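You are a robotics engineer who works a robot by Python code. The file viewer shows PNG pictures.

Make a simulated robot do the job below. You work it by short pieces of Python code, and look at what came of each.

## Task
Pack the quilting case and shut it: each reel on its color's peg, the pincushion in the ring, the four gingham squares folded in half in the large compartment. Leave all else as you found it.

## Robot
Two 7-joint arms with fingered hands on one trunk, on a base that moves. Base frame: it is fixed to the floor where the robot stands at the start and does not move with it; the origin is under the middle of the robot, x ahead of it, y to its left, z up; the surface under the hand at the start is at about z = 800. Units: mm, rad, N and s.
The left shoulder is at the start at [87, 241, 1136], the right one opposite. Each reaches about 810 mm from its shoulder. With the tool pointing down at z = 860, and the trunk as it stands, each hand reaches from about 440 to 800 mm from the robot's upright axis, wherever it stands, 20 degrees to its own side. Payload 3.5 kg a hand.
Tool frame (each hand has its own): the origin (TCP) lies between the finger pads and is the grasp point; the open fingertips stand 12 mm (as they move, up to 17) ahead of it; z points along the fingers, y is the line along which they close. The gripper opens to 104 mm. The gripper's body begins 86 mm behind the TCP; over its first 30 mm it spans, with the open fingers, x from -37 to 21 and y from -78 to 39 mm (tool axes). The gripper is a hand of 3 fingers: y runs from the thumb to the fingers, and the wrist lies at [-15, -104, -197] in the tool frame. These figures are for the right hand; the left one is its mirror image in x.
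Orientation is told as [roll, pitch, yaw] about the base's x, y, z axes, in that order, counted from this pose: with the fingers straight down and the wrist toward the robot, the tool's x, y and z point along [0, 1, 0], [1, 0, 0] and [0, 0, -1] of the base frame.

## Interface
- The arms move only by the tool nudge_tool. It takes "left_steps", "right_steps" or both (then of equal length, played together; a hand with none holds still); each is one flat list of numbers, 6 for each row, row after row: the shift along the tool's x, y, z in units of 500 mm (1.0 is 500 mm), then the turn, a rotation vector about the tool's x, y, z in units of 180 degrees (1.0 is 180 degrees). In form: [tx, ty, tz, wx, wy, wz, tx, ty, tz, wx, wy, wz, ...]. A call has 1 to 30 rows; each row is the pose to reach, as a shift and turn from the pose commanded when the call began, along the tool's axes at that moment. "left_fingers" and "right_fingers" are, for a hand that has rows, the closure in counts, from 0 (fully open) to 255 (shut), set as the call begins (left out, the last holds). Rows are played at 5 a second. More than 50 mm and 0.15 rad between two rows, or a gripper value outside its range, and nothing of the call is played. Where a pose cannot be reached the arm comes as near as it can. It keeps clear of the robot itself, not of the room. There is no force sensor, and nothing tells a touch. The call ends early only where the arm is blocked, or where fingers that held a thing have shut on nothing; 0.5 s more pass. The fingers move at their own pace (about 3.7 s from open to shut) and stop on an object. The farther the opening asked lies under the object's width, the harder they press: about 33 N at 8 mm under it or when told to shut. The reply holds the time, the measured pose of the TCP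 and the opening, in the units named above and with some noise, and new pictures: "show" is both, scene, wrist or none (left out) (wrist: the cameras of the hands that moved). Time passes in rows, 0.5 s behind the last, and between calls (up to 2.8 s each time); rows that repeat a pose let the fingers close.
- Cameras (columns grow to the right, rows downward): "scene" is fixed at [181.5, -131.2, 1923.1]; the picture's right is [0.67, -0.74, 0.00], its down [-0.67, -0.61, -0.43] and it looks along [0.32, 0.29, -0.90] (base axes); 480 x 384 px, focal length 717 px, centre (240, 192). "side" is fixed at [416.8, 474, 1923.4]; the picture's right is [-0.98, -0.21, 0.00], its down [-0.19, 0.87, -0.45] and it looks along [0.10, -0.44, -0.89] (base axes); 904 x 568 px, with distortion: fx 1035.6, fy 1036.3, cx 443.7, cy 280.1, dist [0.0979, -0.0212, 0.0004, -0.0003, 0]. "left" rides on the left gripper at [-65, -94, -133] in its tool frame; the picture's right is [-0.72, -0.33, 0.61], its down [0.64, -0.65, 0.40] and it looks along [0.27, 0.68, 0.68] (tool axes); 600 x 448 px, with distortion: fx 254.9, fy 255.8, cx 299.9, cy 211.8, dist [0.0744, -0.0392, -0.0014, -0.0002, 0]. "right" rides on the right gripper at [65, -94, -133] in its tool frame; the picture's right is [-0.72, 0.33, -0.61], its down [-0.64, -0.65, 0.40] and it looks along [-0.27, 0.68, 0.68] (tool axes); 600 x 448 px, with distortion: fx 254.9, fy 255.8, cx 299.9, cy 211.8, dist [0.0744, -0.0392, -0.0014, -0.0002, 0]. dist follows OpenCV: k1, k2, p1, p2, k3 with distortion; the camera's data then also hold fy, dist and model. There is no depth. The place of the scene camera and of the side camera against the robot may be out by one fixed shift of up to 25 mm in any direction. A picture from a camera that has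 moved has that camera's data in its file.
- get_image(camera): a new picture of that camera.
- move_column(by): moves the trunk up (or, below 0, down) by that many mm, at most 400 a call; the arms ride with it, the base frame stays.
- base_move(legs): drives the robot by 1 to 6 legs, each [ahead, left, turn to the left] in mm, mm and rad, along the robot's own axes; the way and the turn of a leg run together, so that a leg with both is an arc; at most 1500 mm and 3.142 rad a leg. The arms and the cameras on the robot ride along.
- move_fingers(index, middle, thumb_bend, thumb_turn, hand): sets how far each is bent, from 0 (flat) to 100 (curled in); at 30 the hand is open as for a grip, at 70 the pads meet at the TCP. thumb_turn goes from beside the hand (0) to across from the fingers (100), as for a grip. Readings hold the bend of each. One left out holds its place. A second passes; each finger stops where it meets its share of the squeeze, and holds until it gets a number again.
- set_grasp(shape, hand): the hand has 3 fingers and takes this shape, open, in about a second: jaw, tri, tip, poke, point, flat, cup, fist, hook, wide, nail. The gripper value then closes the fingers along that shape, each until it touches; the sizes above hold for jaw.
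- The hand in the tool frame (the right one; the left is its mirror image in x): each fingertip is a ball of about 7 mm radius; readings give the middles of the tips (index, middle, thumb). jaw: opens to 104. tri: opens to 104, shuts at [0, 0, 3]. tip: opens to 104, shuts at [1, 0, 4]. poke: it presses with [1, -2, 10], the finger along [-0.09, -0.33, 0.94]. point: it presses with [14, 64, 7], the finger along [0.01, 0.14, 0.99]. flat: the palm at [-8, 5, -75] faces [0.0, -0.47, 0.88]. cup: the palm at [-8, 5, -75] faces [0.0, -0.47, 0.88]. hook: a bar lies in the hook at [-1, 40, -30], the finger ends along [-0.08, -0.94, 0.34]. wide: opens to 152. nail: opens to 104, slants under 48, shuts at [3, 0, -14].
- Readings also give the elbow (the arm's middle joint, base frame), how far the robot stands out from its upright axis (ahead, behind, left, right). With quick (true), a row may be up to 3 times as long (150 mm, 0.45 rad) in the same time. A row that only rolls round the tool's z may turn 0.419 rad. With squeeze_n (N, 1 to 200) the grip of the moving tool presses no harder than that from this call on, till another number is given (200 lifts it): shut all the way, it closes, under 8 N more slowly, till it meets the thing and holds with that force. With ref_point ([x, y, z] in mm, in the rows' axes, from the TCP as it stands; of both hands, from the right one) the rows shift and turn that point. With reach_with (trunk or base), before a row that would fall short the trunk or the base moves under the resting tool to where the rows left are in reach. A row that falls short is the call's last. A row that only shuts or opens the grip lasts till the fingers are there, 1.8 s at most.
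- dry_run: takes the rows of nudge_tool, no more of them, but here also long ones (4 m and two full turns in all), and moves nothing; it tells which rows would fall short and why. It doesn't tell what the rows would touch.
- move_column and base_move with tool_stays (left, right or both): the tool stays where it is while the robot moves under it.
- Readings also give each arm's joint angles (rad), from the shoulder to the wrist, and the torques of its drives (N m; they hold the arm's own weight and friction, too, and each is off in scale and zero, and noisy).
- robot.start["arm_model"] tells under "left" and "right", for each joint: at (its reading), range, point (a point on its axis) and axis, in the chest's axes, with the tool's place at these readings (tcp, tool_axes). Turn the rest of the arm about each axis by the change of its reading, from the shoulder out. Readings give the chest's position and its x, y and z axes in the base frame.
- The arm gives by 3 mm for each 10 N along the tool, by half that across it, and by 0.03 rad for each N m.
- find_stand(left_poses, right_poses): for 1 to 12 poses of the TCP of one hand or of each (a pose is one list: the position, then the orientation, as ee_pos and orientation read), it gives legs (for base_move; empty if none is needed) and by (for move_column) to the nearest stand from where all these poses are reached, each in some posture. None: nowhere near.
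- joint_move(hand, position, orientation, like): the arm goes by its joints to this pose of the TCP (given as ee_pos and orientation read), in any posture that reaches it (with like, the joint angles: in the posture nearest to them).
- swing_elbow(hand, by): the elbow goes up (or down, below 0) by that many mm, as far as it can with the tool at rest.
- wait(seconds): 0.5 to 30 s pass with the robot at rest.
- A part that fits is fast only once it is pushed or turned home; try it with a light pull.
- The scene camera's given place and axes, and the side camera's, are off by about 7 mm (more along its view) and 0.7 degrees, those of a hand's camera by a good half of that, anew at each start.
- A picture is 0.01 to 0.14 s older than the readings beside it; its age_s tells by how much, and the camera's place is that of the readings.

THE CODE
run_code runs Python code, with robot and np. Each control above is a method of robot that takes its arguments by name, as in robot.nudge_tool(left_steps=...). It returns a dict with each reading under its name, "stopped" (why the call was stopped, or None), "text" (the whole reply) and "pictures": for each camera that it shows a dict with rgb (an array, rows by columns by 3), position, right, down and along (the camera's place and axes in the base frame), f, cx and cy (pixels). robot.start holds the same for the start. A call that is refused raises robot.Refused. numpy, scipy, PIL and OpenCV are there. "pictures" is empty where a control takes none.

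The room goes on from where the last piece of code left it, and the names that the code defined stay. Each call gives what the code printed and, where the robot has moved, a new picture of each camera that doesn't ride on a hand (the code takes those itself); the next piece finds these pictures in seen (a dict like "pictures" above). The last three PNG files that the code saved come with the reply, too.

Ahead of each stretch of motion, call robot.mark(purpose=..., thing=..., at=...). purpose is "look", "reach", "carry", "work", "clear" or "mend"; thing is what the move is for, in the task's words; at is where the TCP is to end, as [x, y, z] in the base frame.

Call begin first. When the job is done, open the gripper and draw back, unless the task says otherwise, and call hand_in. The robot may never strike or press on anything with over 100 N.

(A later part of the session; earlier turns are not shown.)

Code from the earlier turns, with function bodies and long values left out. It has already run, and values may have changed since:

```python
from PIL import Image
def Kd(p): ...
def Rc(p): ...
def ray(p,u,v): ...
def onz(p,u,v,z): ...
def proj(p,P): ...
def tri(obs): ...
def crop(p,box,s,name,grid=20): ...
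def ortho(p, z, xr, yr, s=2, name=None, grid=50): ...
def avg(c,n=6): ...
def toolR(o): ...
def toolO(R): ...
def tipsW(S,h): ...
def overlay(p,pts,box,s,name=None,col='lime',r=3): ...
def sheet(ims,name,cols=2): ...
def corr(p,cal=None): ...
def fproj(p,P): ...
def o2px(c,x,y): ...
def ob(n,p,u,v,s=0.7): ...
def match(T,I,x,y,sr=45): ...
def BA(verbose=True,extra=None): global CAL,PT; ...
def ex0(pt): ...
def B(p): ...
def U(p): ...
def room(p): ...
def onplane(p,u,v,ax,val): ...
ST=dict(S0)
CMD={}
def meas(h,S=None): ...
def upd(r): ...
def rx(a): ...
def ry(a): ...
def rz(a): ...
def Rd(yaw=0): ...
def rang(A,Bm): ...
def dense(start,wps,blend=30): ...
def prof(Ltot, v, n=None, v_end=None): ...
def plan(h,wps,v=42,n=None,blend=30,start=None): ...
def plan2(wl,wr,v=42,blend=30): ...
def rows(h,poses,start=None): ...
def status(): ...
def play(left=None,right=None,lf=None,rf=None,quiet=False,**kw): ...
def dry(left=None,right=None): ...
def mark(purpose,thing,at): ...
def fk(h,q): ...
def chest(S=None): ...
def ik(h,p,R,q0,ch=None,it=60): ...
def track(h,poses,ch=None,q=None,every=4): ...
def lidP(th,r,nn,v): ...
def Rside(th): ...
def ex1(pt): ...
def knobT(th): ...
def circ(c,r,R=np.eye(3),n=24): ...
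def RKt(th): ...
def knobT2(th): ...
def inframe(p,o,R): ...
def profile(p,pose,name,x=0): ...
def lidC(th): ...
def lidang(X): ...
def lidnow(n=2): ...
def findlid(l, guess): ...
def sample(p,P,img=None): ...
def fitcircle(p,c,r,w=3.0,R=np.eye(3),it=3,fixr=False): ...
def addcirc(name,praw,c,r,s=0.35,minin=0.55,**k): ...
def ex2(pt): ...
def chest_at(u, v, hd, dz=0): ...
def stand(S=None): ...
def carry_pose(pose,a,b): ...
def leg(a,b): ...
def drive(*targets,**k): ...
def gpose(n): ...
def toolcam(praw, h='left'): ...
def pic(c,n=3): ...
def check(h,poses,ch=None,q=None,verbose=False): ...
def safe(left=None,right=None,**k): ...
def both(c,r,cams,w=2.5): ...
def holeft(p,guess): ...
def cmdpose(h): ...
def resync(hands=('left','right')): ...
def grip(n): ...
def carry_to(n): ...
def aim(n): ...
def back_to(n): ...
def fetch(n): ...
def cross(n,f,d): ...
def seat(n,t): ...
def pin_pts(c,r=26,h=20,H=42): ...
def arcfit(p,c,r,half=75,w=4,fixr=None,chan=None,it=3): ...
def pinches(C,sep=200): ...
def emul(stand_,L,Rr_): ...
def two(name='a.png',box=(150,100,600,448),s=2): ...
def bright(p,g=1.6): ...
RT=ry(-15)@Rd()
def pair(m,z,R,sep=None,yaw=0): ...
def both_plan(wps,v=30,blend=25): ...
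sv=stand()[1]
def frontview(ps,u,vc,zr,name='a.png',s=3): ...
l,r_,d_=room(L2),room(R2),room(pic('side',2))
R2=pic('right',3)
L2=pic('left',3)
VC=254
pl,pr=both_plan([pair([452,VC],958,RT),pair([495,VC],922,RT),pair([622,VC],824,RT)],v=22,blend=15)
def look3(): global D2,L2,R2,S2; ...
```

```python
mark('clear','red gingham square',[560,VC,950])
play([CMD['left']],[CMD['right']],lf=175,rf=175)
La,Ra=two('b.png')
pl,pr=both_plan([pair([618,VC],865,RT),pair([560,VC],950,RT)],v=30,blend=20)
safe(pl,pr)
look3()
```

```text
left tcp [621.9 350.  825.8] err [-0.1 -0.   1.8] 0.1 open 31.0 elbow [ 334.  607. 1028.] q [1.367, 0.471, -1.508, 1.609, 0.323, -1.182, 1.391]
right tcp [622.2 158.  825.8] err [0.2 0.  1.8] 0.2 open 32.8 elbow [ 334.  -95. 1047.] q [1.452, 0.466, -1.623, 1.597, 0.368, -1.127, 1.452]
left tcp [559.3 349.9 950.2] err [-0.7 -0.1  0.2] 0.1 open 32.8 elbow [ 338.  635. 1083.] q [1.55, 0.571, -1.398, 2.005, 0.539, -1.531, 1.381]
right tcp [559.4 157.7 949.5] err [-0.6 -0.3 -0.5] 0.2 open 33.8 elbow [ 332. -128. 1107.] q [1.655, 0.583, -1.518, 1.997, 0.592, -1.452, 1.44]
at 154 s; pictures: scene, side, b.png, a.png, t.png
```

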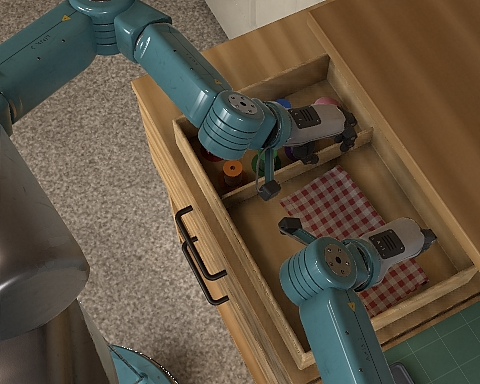

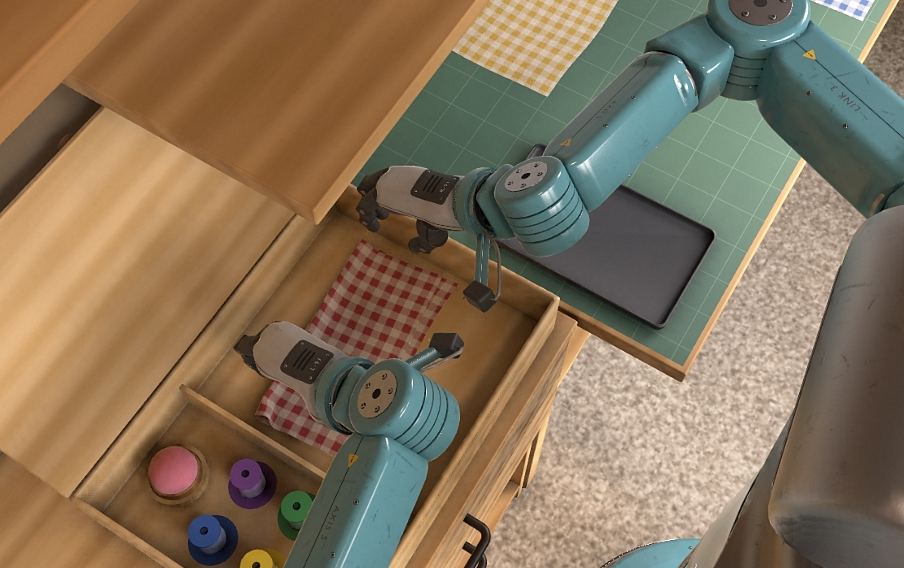

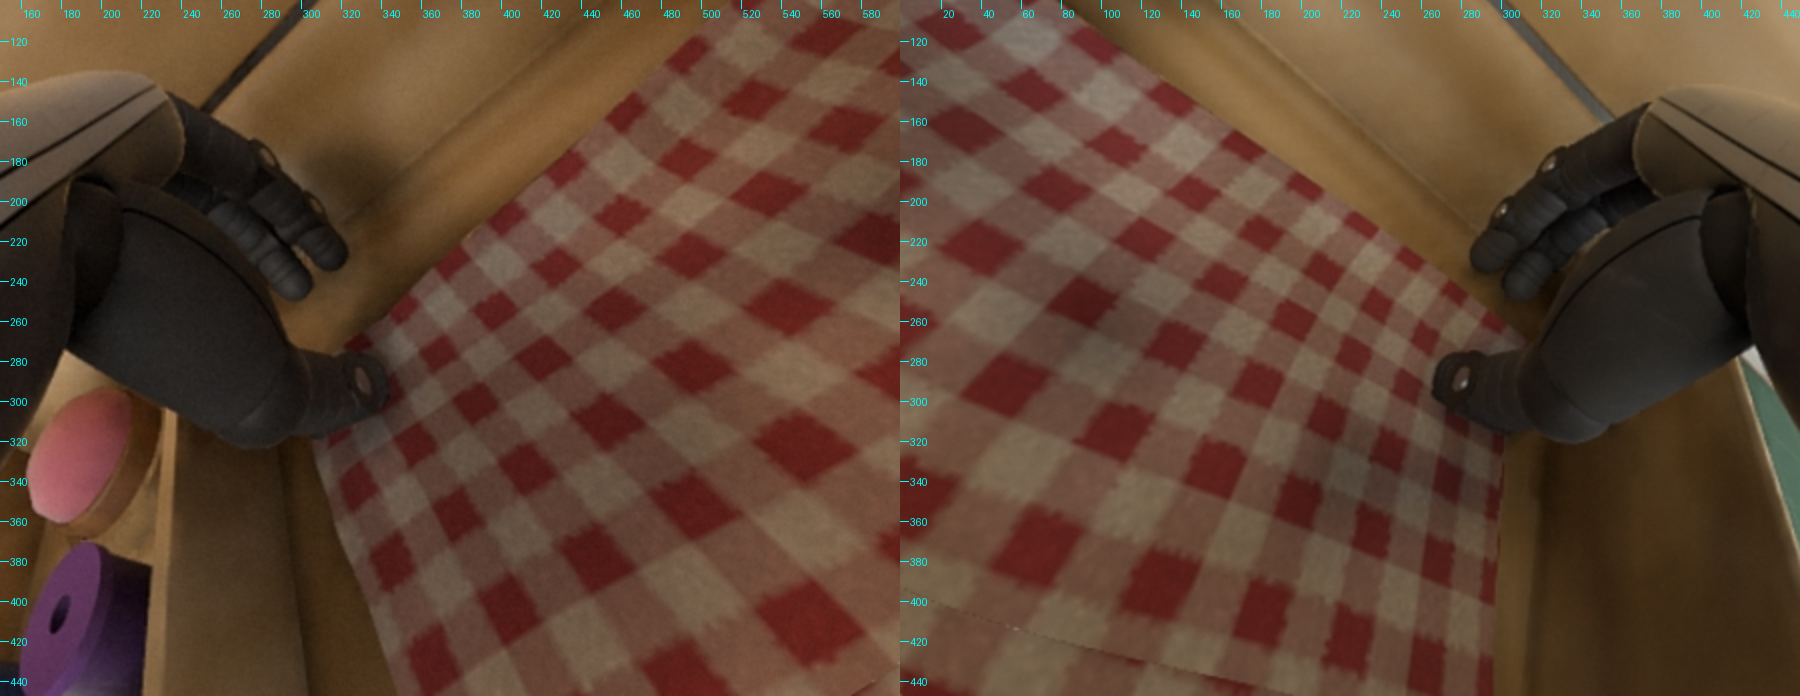

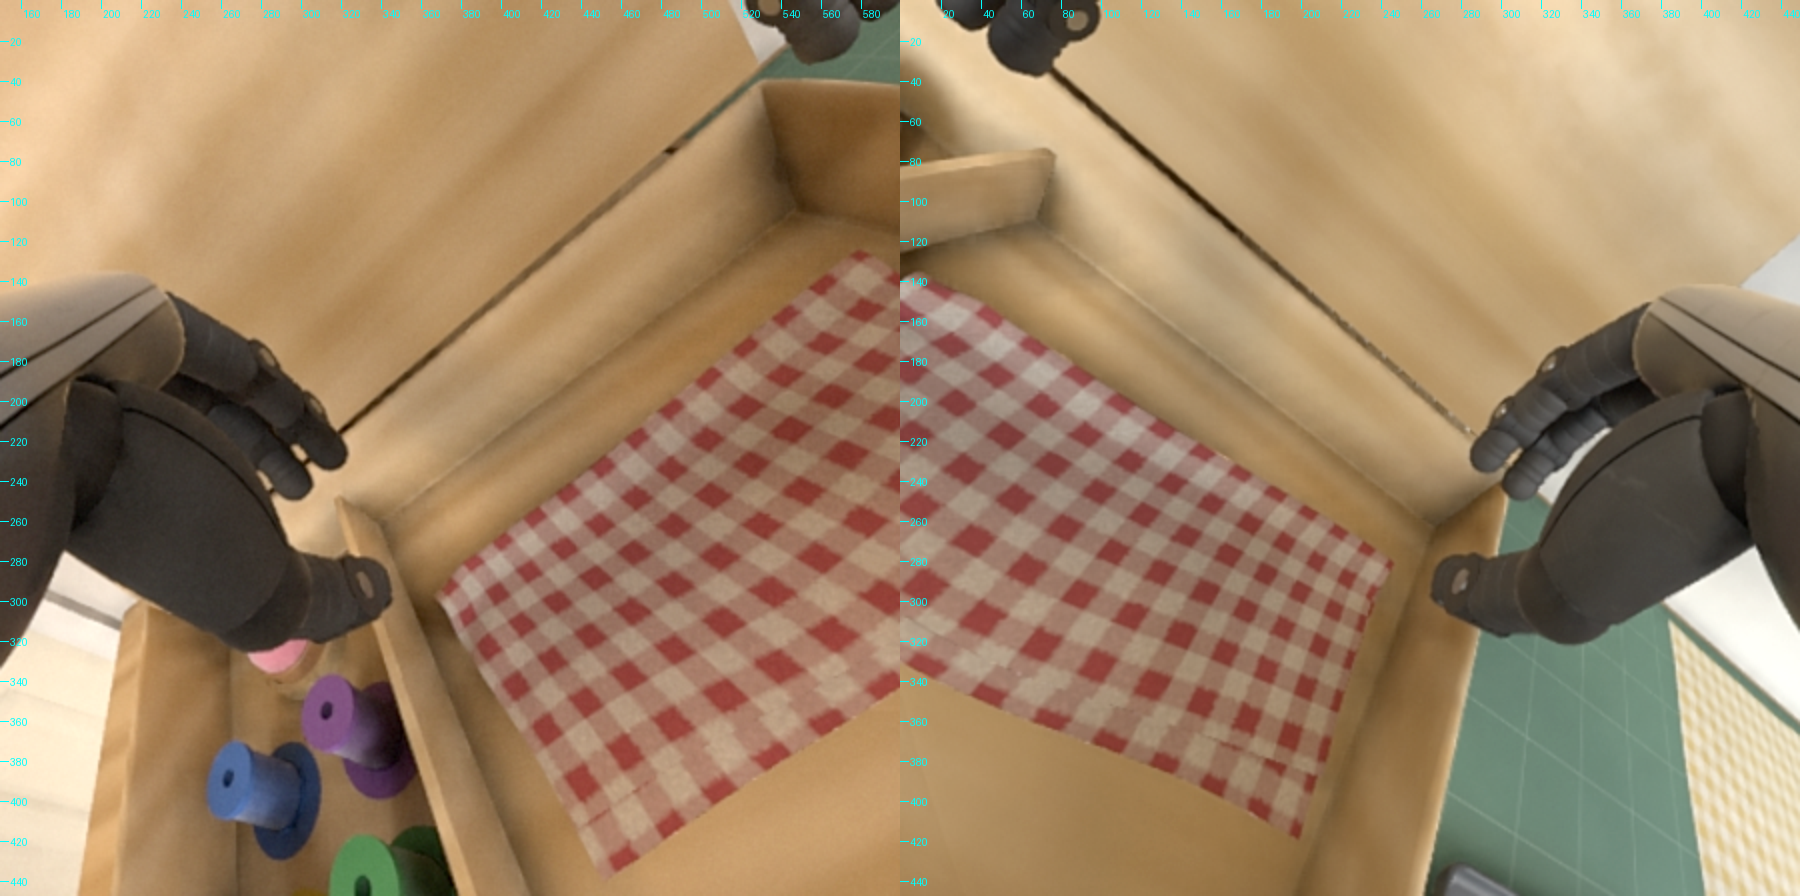

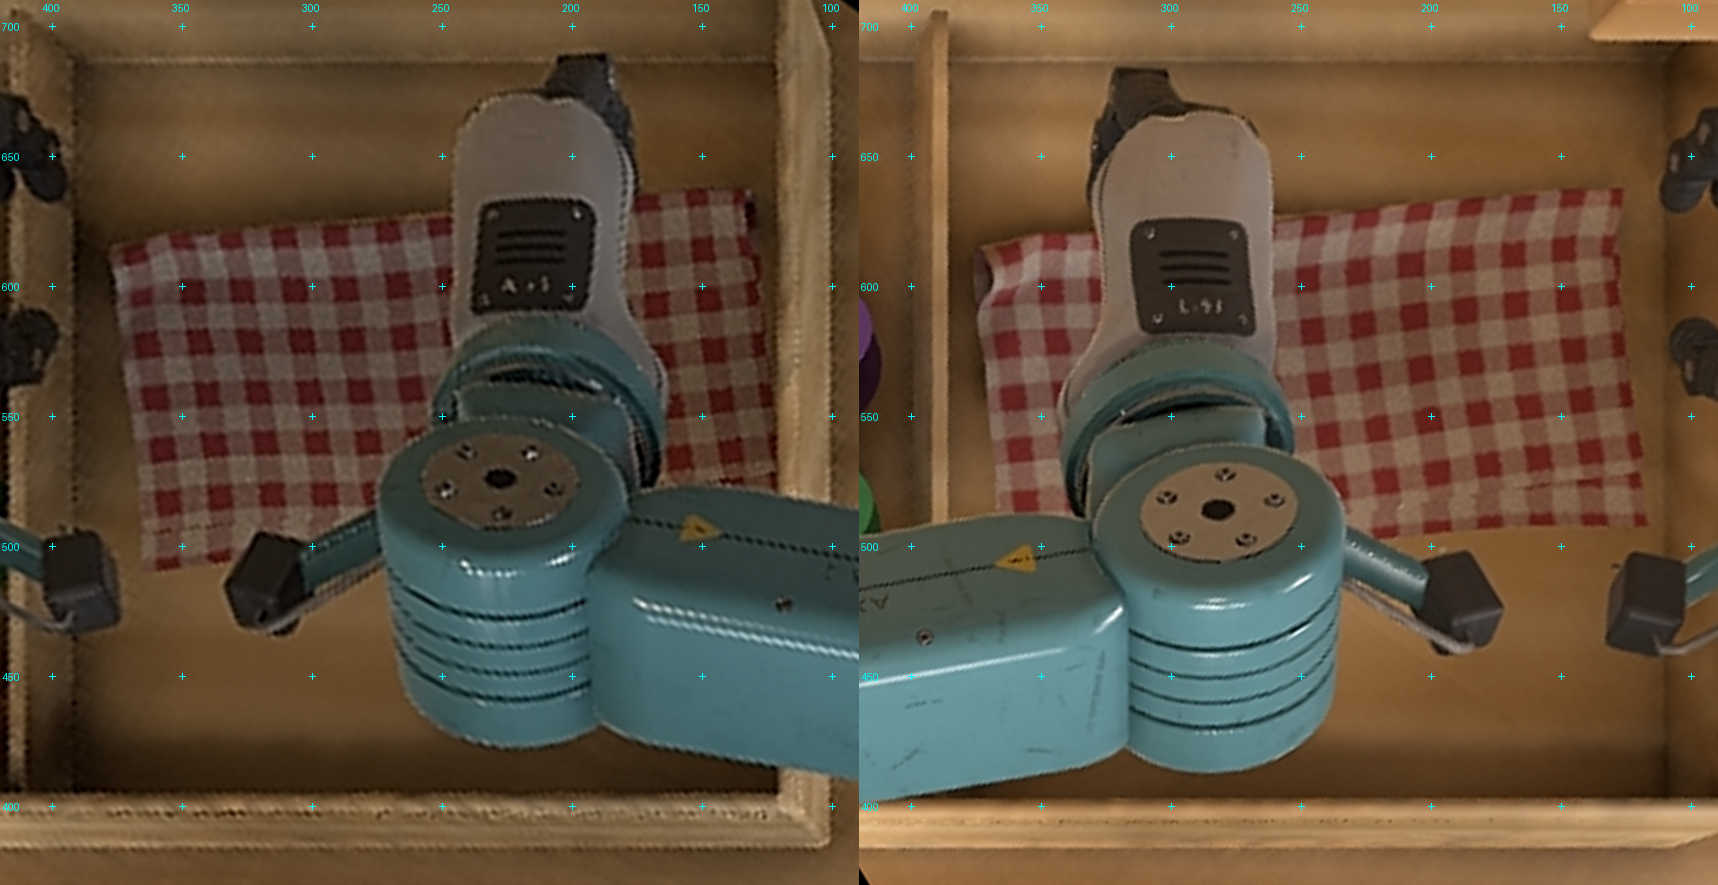

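```python
mark('reach','yellow gingham square',[676,-208,811])
r=drive([-20,-308,0])
def table_look(ur,vr,z=801.5):
    global R2,L2
    R2=pic('right',4);L2=pic('left',4); o=[]
    for p in (L2,R2):
        ortho(bright(room(p),1.3),z,ur,vr,2.8,'t.png',grid=25); o.append(Image.open('t.png').copy())
    sheet(o,'t.png')
table_look((520,830),(-460,-150))
```

```text
legs [[1.686, -562.329, 0.011]] stopped None stand [ -17.9 -310.     0. ]
left tcp [ 556.8 -214.1  950. ] err [ 0.6 -0.  -0.1] 0.1 open 32.8 elbow [ 333.   68. 1083.] q [1.55, 0.571, -1.398, 2.004, 0.541, -1.529, 1.381]
right tcp [ 559.3 -406.5  949.6] err [0.4 0.3 0.2] 0.1 open 33.8 elbow [ 334. -694. 1107.] q [1.655, 0.581, -1.518, 1.993, 0.592, -1.45, 1.438]
at 157 s; pictures: scene, side, t.png
```

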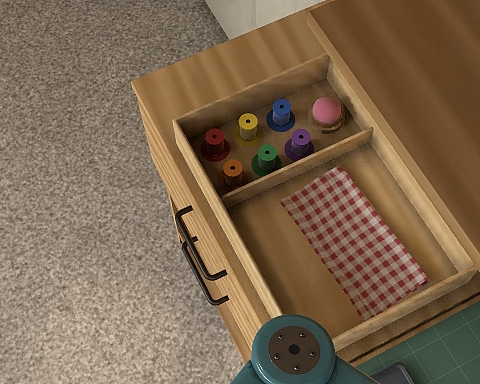

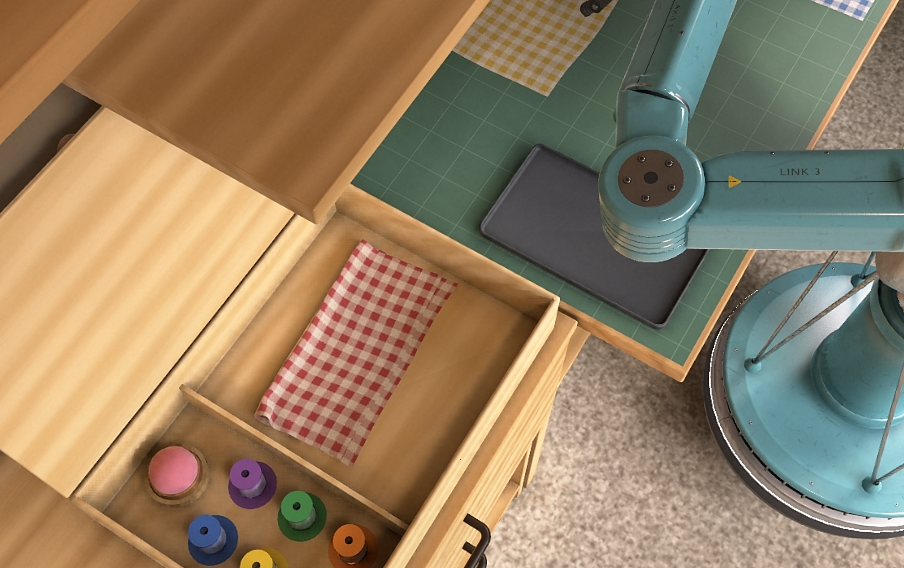

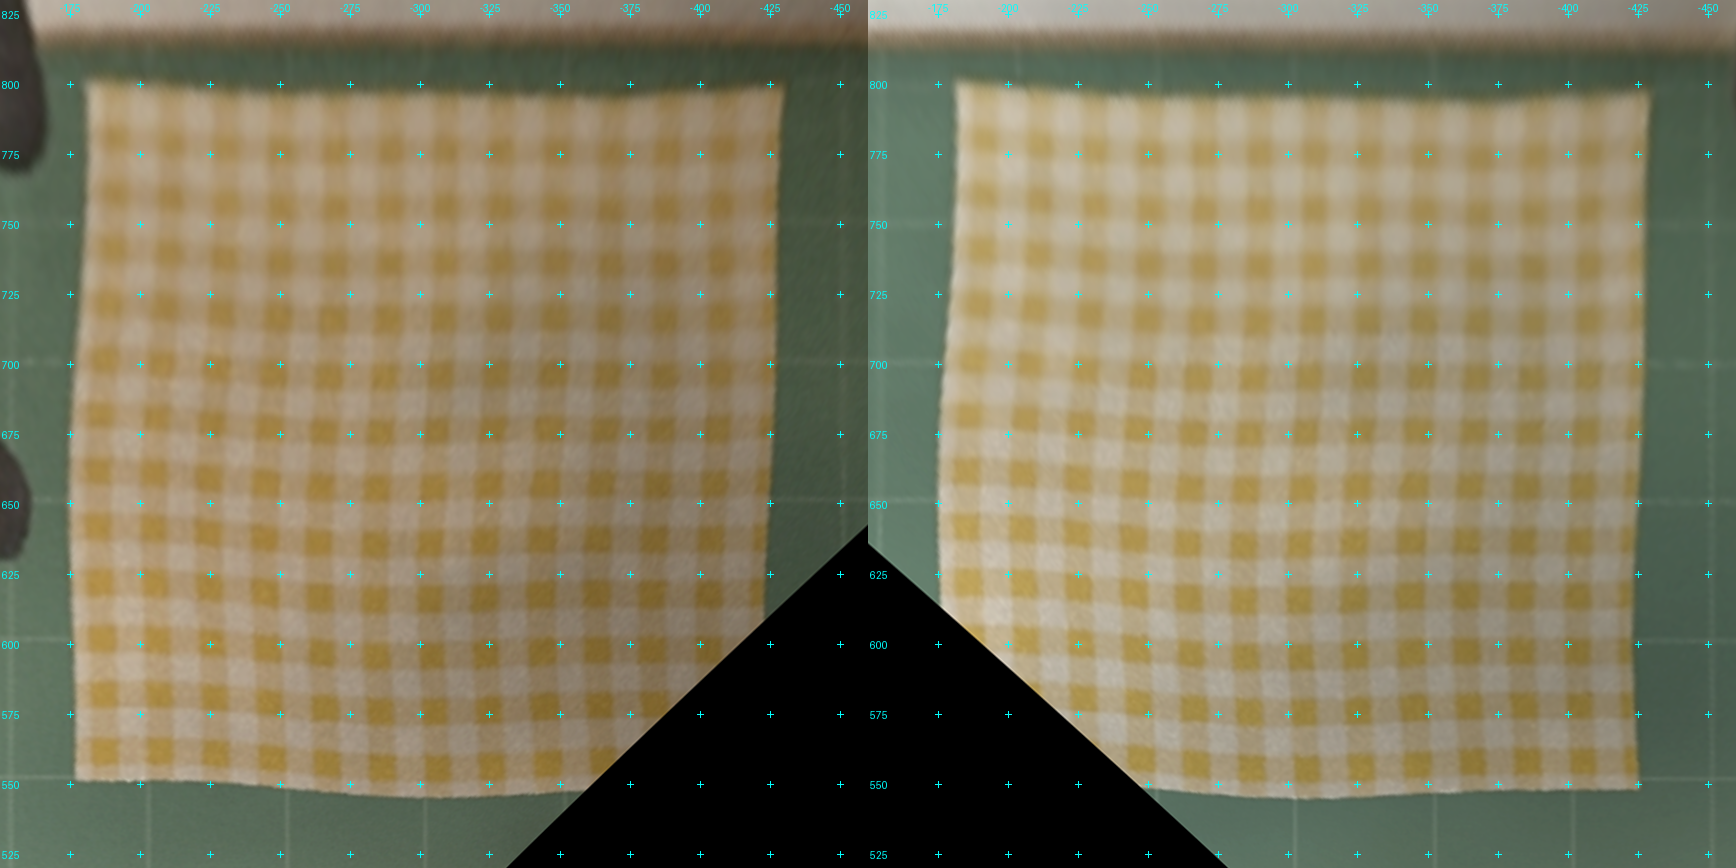

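```python
def pinch(name,a,b,yaw,z=811.3,op=137):
    R=Rd(yaw); mark('reach',name+' gingham square',[*a,z])
    pl,pr=plan2([([*a,852],R),([*a,z],R)],[([*b,852],R),([*b,z],R)],v=30,blend=22)
    safe(pl,pr,lf=op,rf=op)
    print(ST['left_fingertips'],ST['right_fingertips'])
    mark('work',name+' gingham square',[*a,z])
    play([CMD['left']],[CMD['right']],lf=255,rf=255)
    print(ST['left_fingertips'],ST['right_fingertips'])
    global L2,R2
    L2=pic('left',1);R2=pic('right',1);L2=pic('left',3);R2=pic('right',3)
    sheet([overlay(bright(room(L2)),[],(230,130,520,400),3),overlay(bright(room(R2)),[],(80,130,370,400),3)],'a.png')
a=np.array([678.3,-205.7]); b=np.array([675,-395.7])
pinch('yellow',a,b,-1)
```

```text
left tcp [ 679.2 -206.2  812.1] err [ 0.9 -0.5  0.8] 0.2 open 46.8 elbow [ 354.  -22. 1045.] q [1.445, 0.26, -1.415, 1.016, 0.78, -1.016, 0.897]
right tcp [ 675.3 -396.   812.2] err [ 0.3 -0.3  0.9] 0.2 open 48.2 elbow [ 359. -586. 1057.] q [1.497, 0.206, -1.529, 0.995, 0.815, -1.016, 1.012]
[[-8.4, 31.8, 3.8], [9.9, 31.3, 2.6], [0.2, -31.8, 2.4]] [[9.1, 31.1, 3.5], [-7.8, 31.1, 4.4], [0.1, -31.9, 2.4]]
left tcp [ 678.4 -206.9  813.2] err [ 0.1 -1.2  1.9] 0.2 open 0.0 elbow [ 354.  -22. 1045.] q [1.445, 0.26, -1.414, 1.019, 0.782, -1.019, 0.899]
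right tcp [ 675.1 -395.   813.6] err [0.1 0.7 2.3] 0.2 open 0.0 elbow [ 359. -586. 1057.] q [1.499, 0.204, -1.529, 0.997, 0.817, -1.016, 1.012]
[[-8.2, -1.7, 3.5], [7.7, 2.4, 3.4], [0.4, -6.5, 5.0]] [[8.8, 2.3, 4.7], [-10.8, 0.3, 3.1], [0.4, -8.7, 3.9]]
at 162 s; pictures: scene, side, a.png
```

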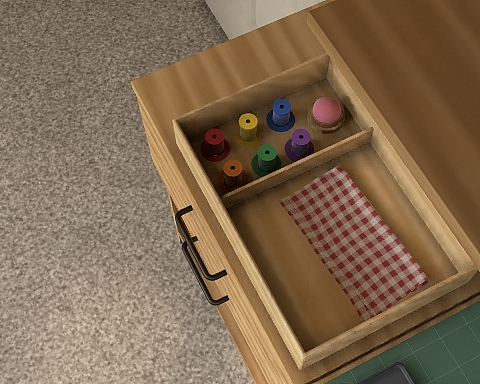

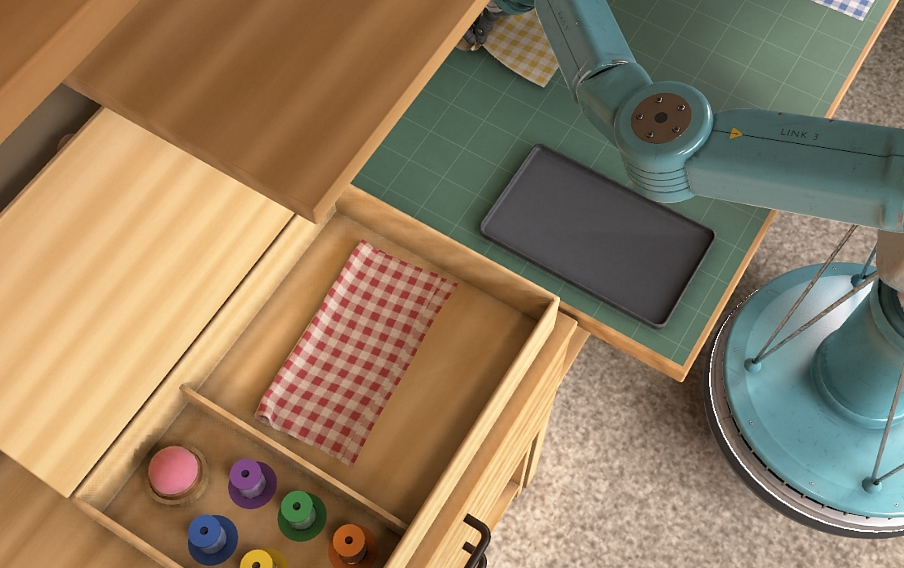

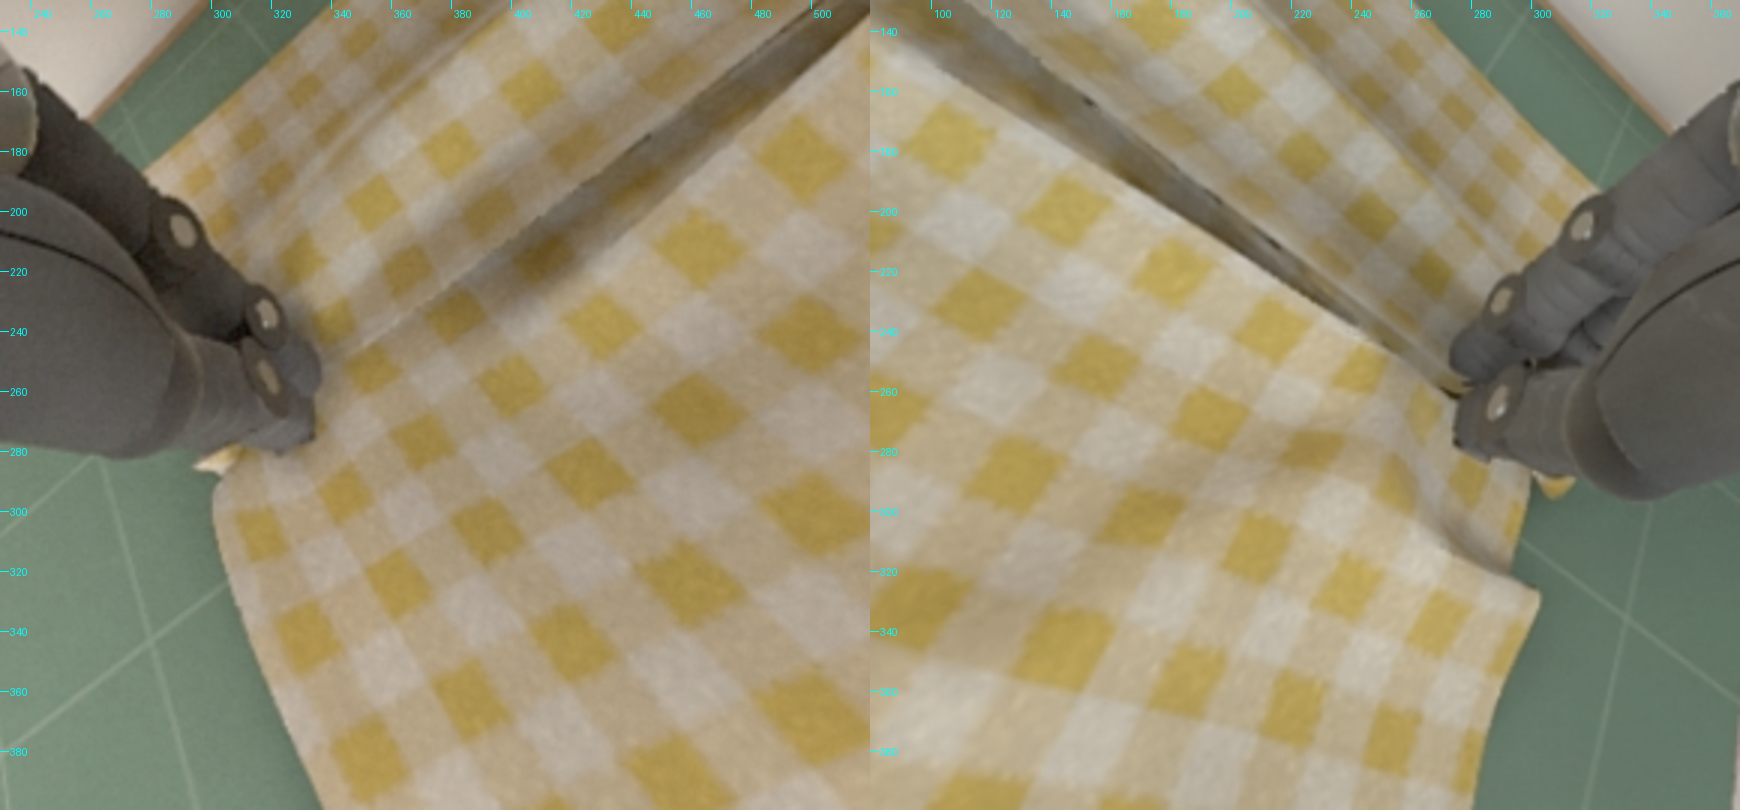

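```python
RY=Rd(-1)
pl,pr=plan2([([*a,856],RY)],[([*b,856],RY)],v=14)
play(pl,pr)
print(ST['left_fingertips'],ST['right_fingertips'])
L2=pic('left',1);R2=pic('right',1);L2=pic('left',3);R2=pic('right',3)
sheet([overlay(bright(room(L2),1.3),[],(150,0,600,448),2),overlay(bright(room(R2),1.3),[],(0,0,450,448),2)],'a.png')
```

```text
left tcp [ 678.6 -206.5  855.8] err [ 0.3 -0.8 -0.2] 0.2 open 0.0 elbow [ 357.  -13. 1064.] q [1.501, 0.286, -1.377, 1.089, 0.813, -1.11, 0.883]
right tcp [ 675.6 -396.2  855.9] err [ 0.6 -0.5 -0.1] 0.2 open 0.0 elbow [ 363. -595. 1080.] q [1.571, 0.234, -1.517, 1.063, 0.869, -1.093, 1.0]
[[-8.9, -1.0, 3.3], [7.8, 2.7, 5.5], [-0.8, -7.1, 5.4]] [[8.8, 2.3, 4.7], [-10.8, 0.3, 3.1], [0.4, -8.7, 3.9]]
at 164 s; pictures: scene, side, a.png
```

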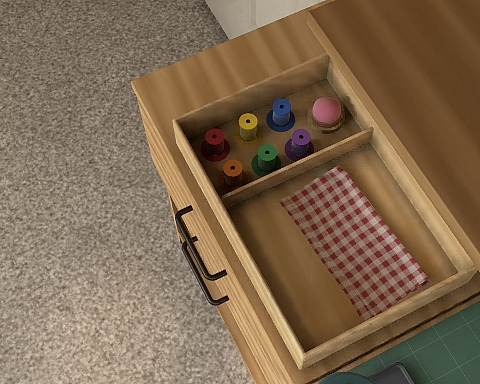

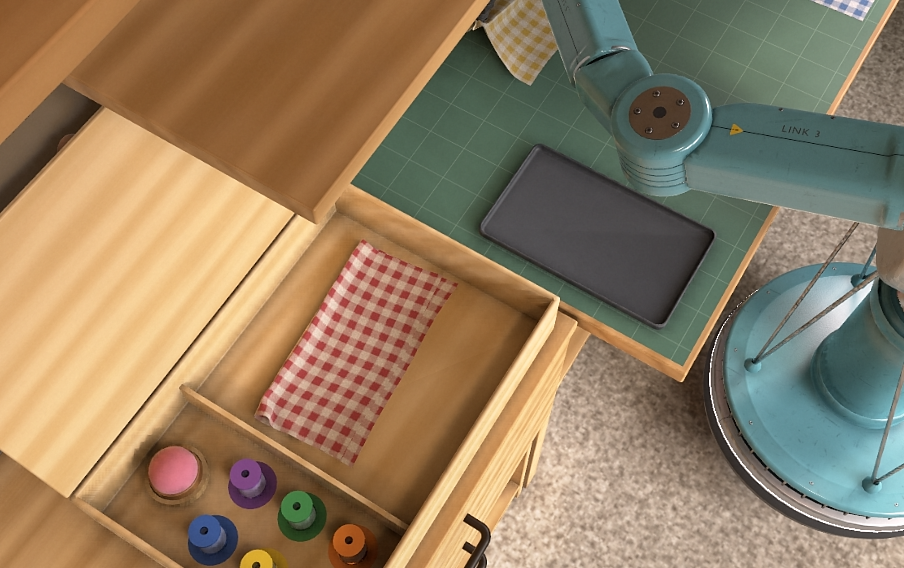

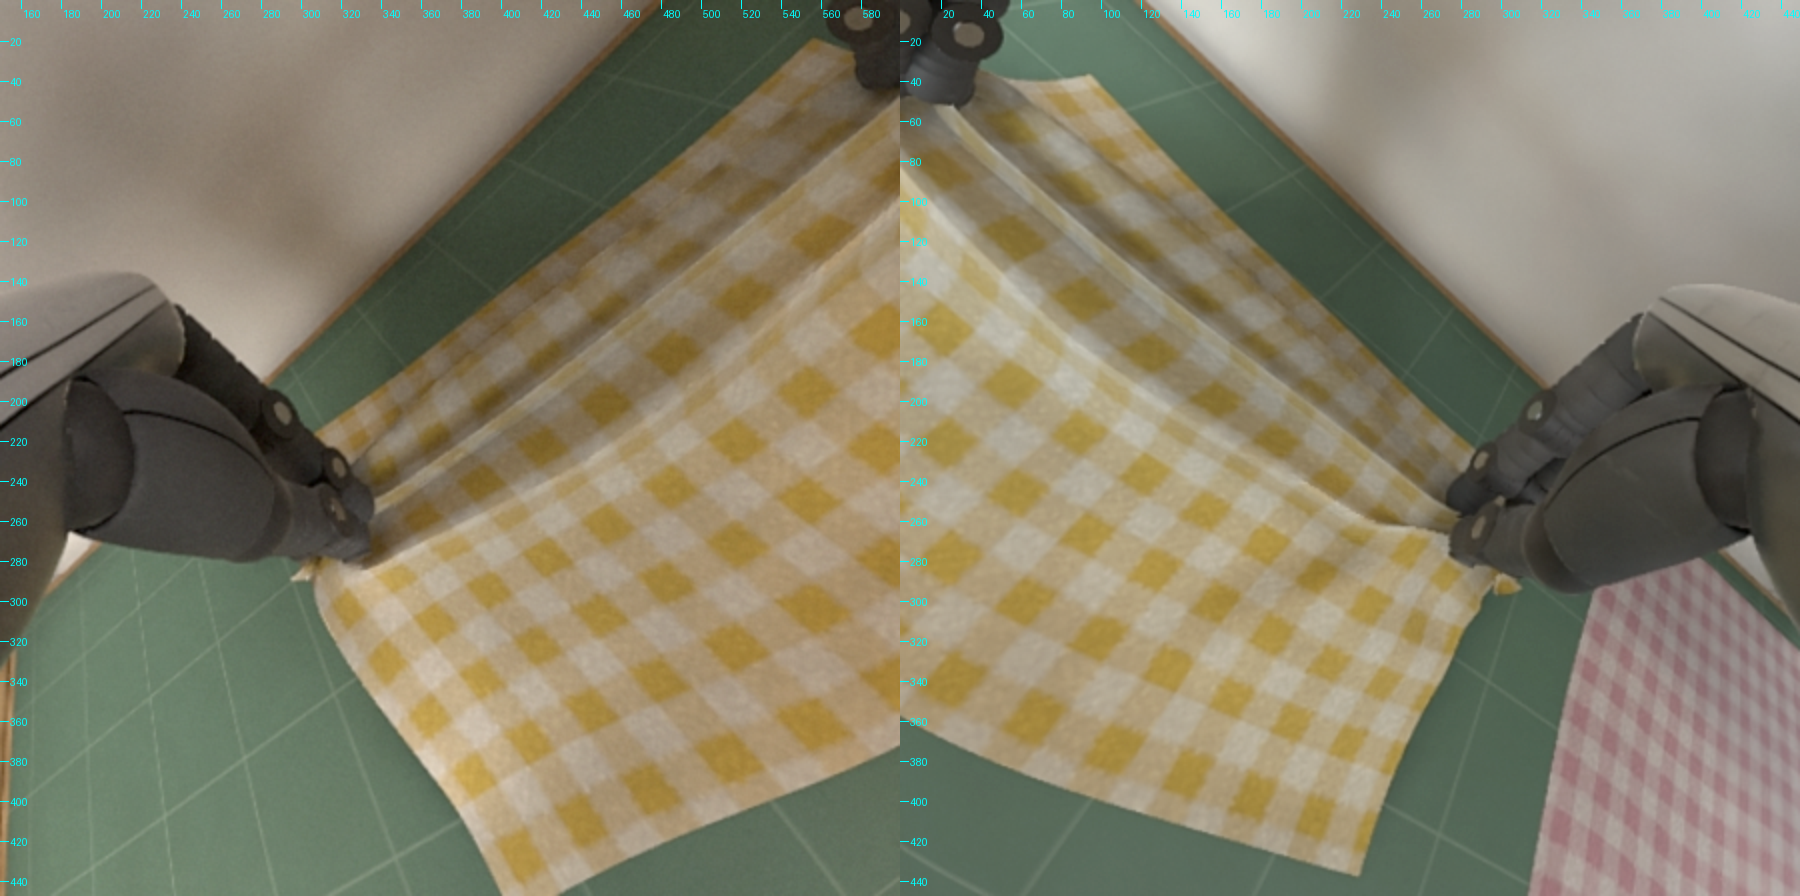

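```python
SEP=190.; sv=stand()[1]
mark('carry','yellow gingham square',[595,VC,826])
pl,pr=both_plan([pair([672,-300.7],945,RY,190,-1),pair([500,sv],1042,RT)],v=30,blend=30)
check('left',pl,verbose=True)
safe(pl,pr)
R2=pic('right',3);L2=pic('left',3)
sheet([overlay(bright(room(L2),1.3),[],(150,0,600,448),2),overlay(bright(room(R2),1.3),[],(0,0,450,448),2)],'b.png')
frontview([L2,R2],498,sv,(880,1065))
```

```text
left worst 0.1 wrist dist 316 524 qmin [ 1.52  0.3  -1.37  1.11  0.78 -1.77  0.86] qmax [ 1.73  0.58 -1.27  2.2   0.89 -1.13  1.41] elbow z 1069.0 1134.0 wrist zmax 1205.0
left tcp [ 500.2 -216.3 1042.2] err [ 0.2 -0.8  0.2] 0.2 open 0.0 elbow [ 336.   71. 1139.] q [1.749, 0.581, -1.293, 2.196, 0.794, -1.752, 1.428]
right tcp [ 500.6 -406.  1042.7] err [ 0.6 -0.5  0.7] 0.3 open 0.0 elbow [ 333. -697. 1161.] q [1.84, 0.59, -1.388, 2.185, 0.846, -1.693, 1.482]
at 168 s; pictures: scene, side, b.png, t.png, a.png
```

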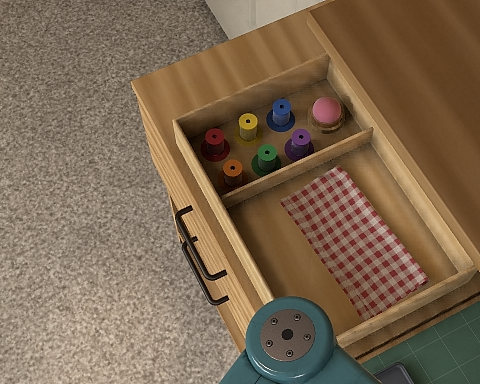

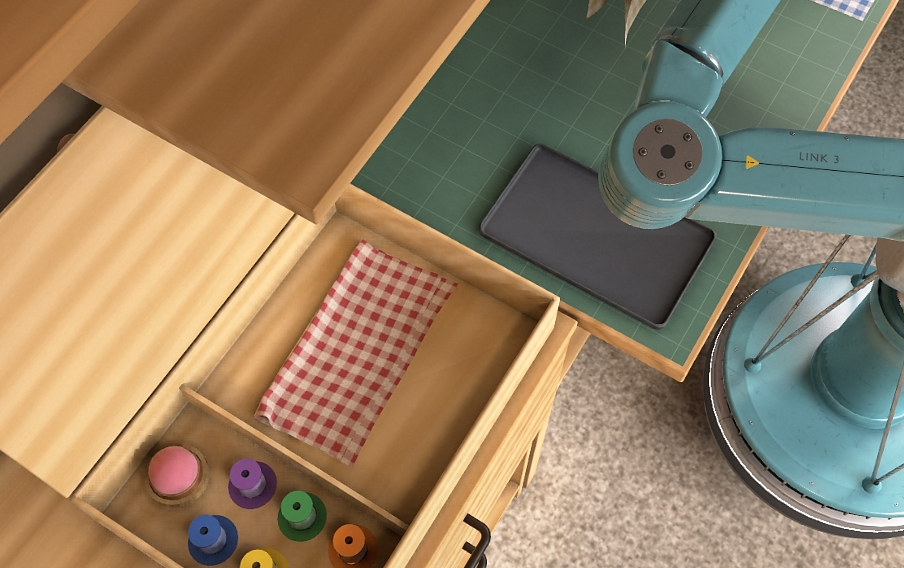

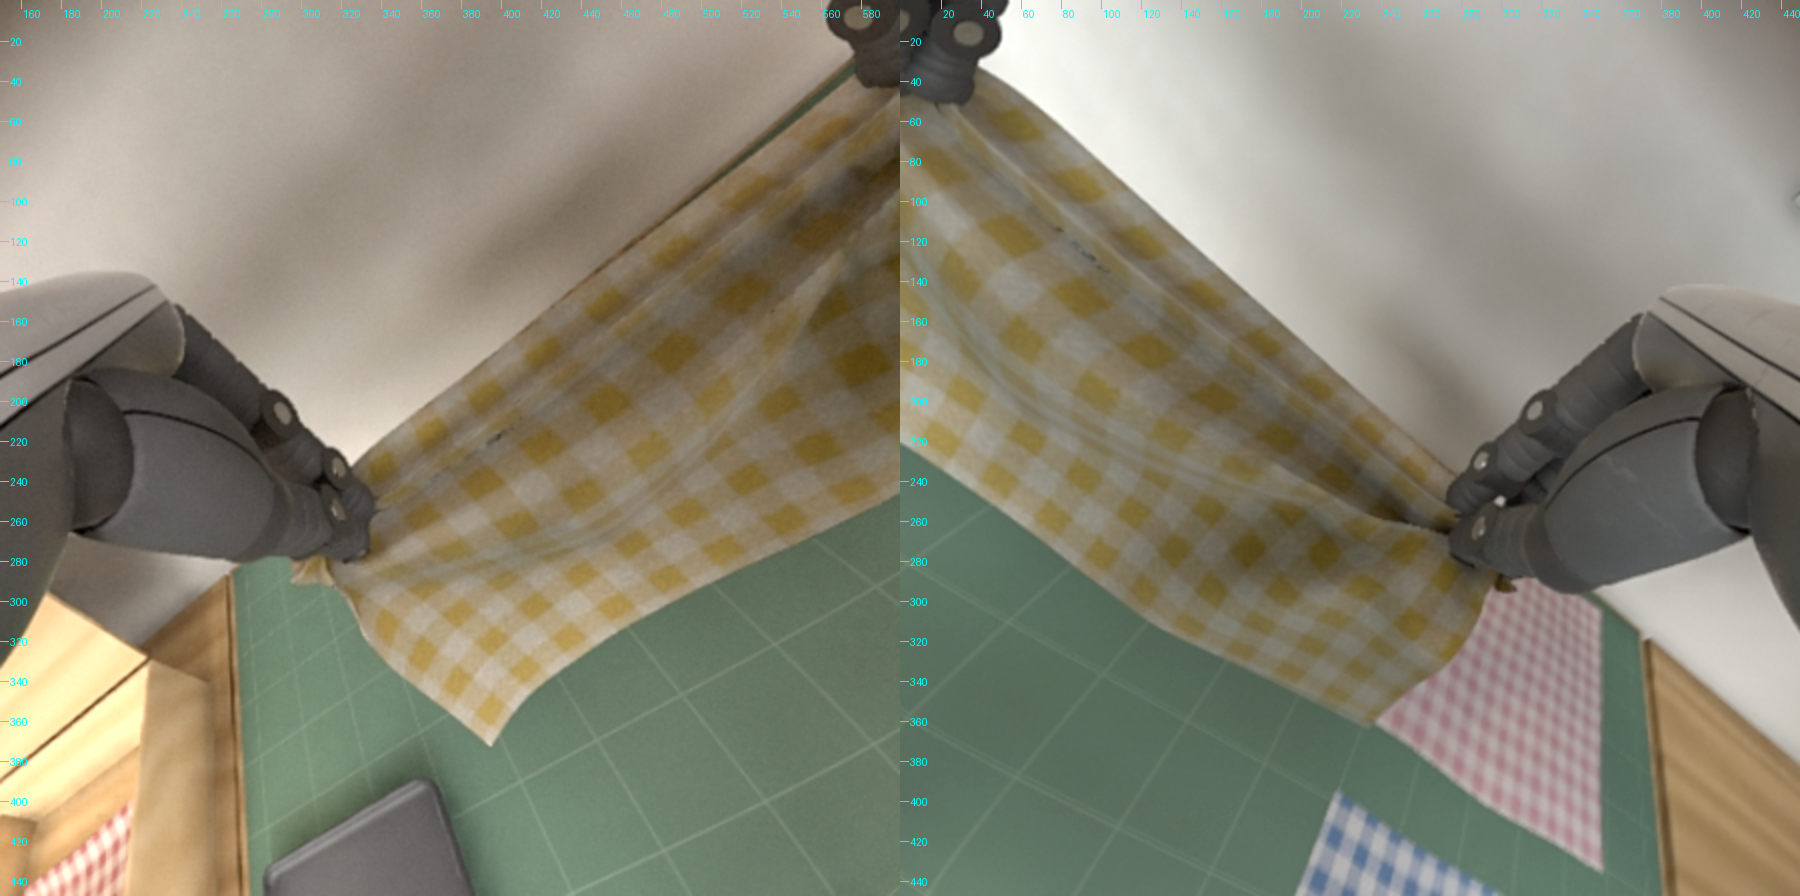

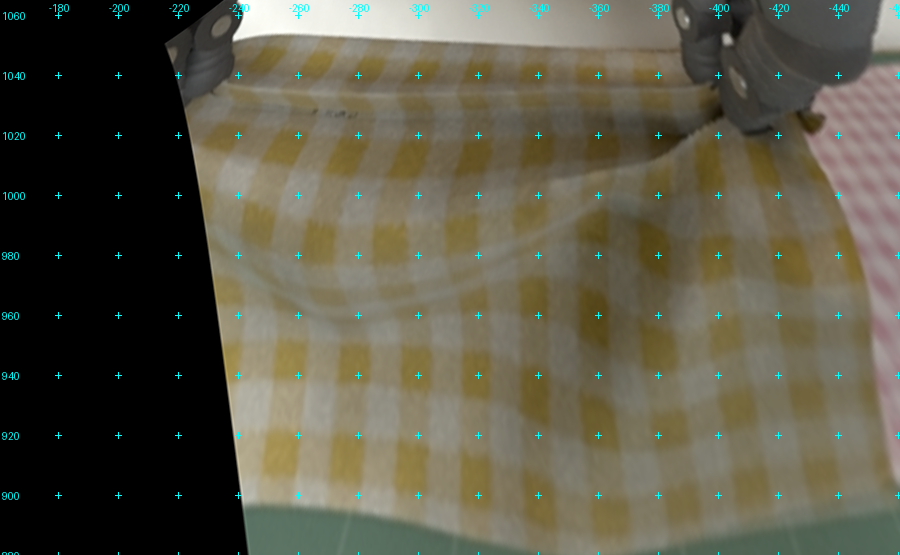

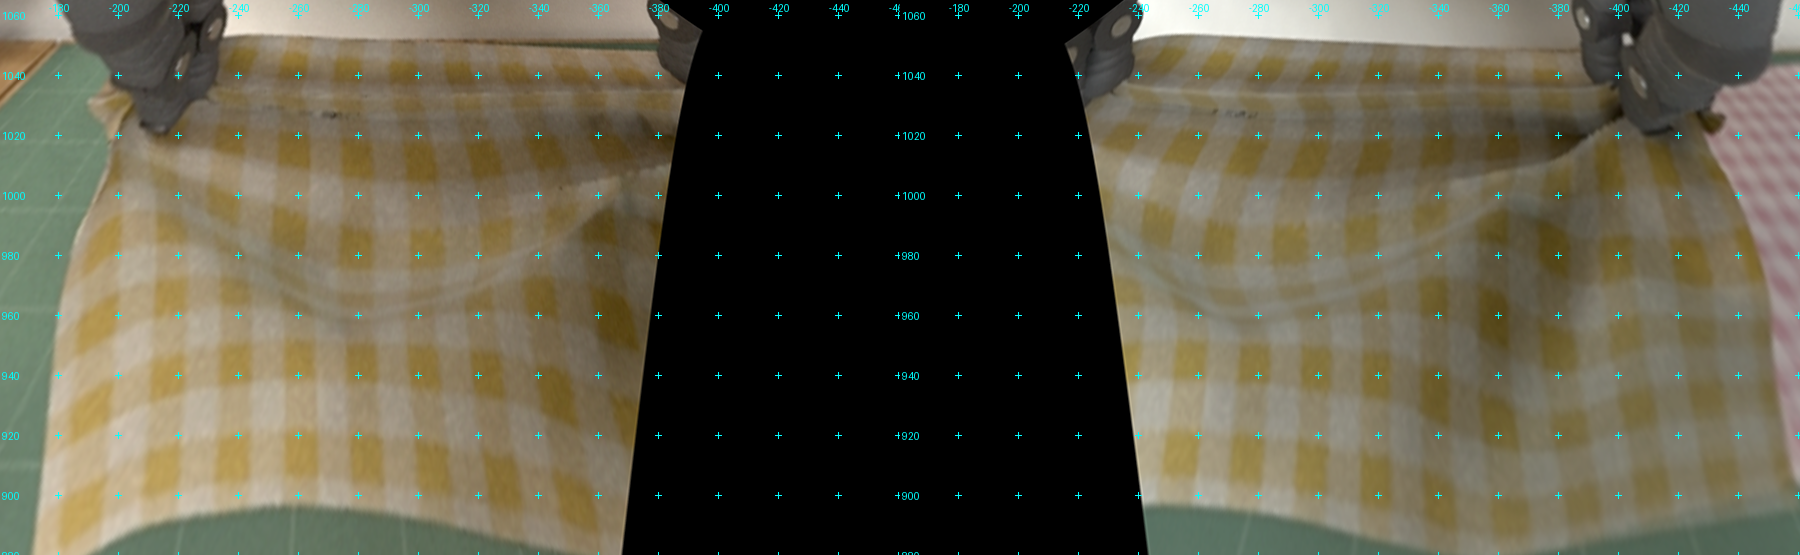

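```python
r=drive([-20,256,0])
look3()
overlay(room(D2),[],(280,180,560,480),4,'b.png'); 
sheet([overlay(room(D2),[],(280,180,560,480),3),overlay(room(S2),[],(230,110,420,340),4)],'b.png')
```

```text
legs [[-2.004, 566.431, -0.0]] stopped None stand [-18.1 254.5  -0.2]
left tcp [ 499.9  347.2 1042. ] err [ 0.2 -0.1 -0.4] 0.1 open 0.0 elbow [ 336.  635. 1139.] q [1.749, 0.581, -1.293, 2.194, 0.796, -1.752, 1.426]
right tcp [ 499.4  157.6 1042.4] err [ 0.  -0.7 -0.2] 0.1 open 0.0 elbow [ 331. -132. 1161.] q [1.841, 0.588, -1.391, 2.189, 0.838, -1.696, 1.485]
at 171 s; pictures: scene, side, a.png, t.png, b.png
```

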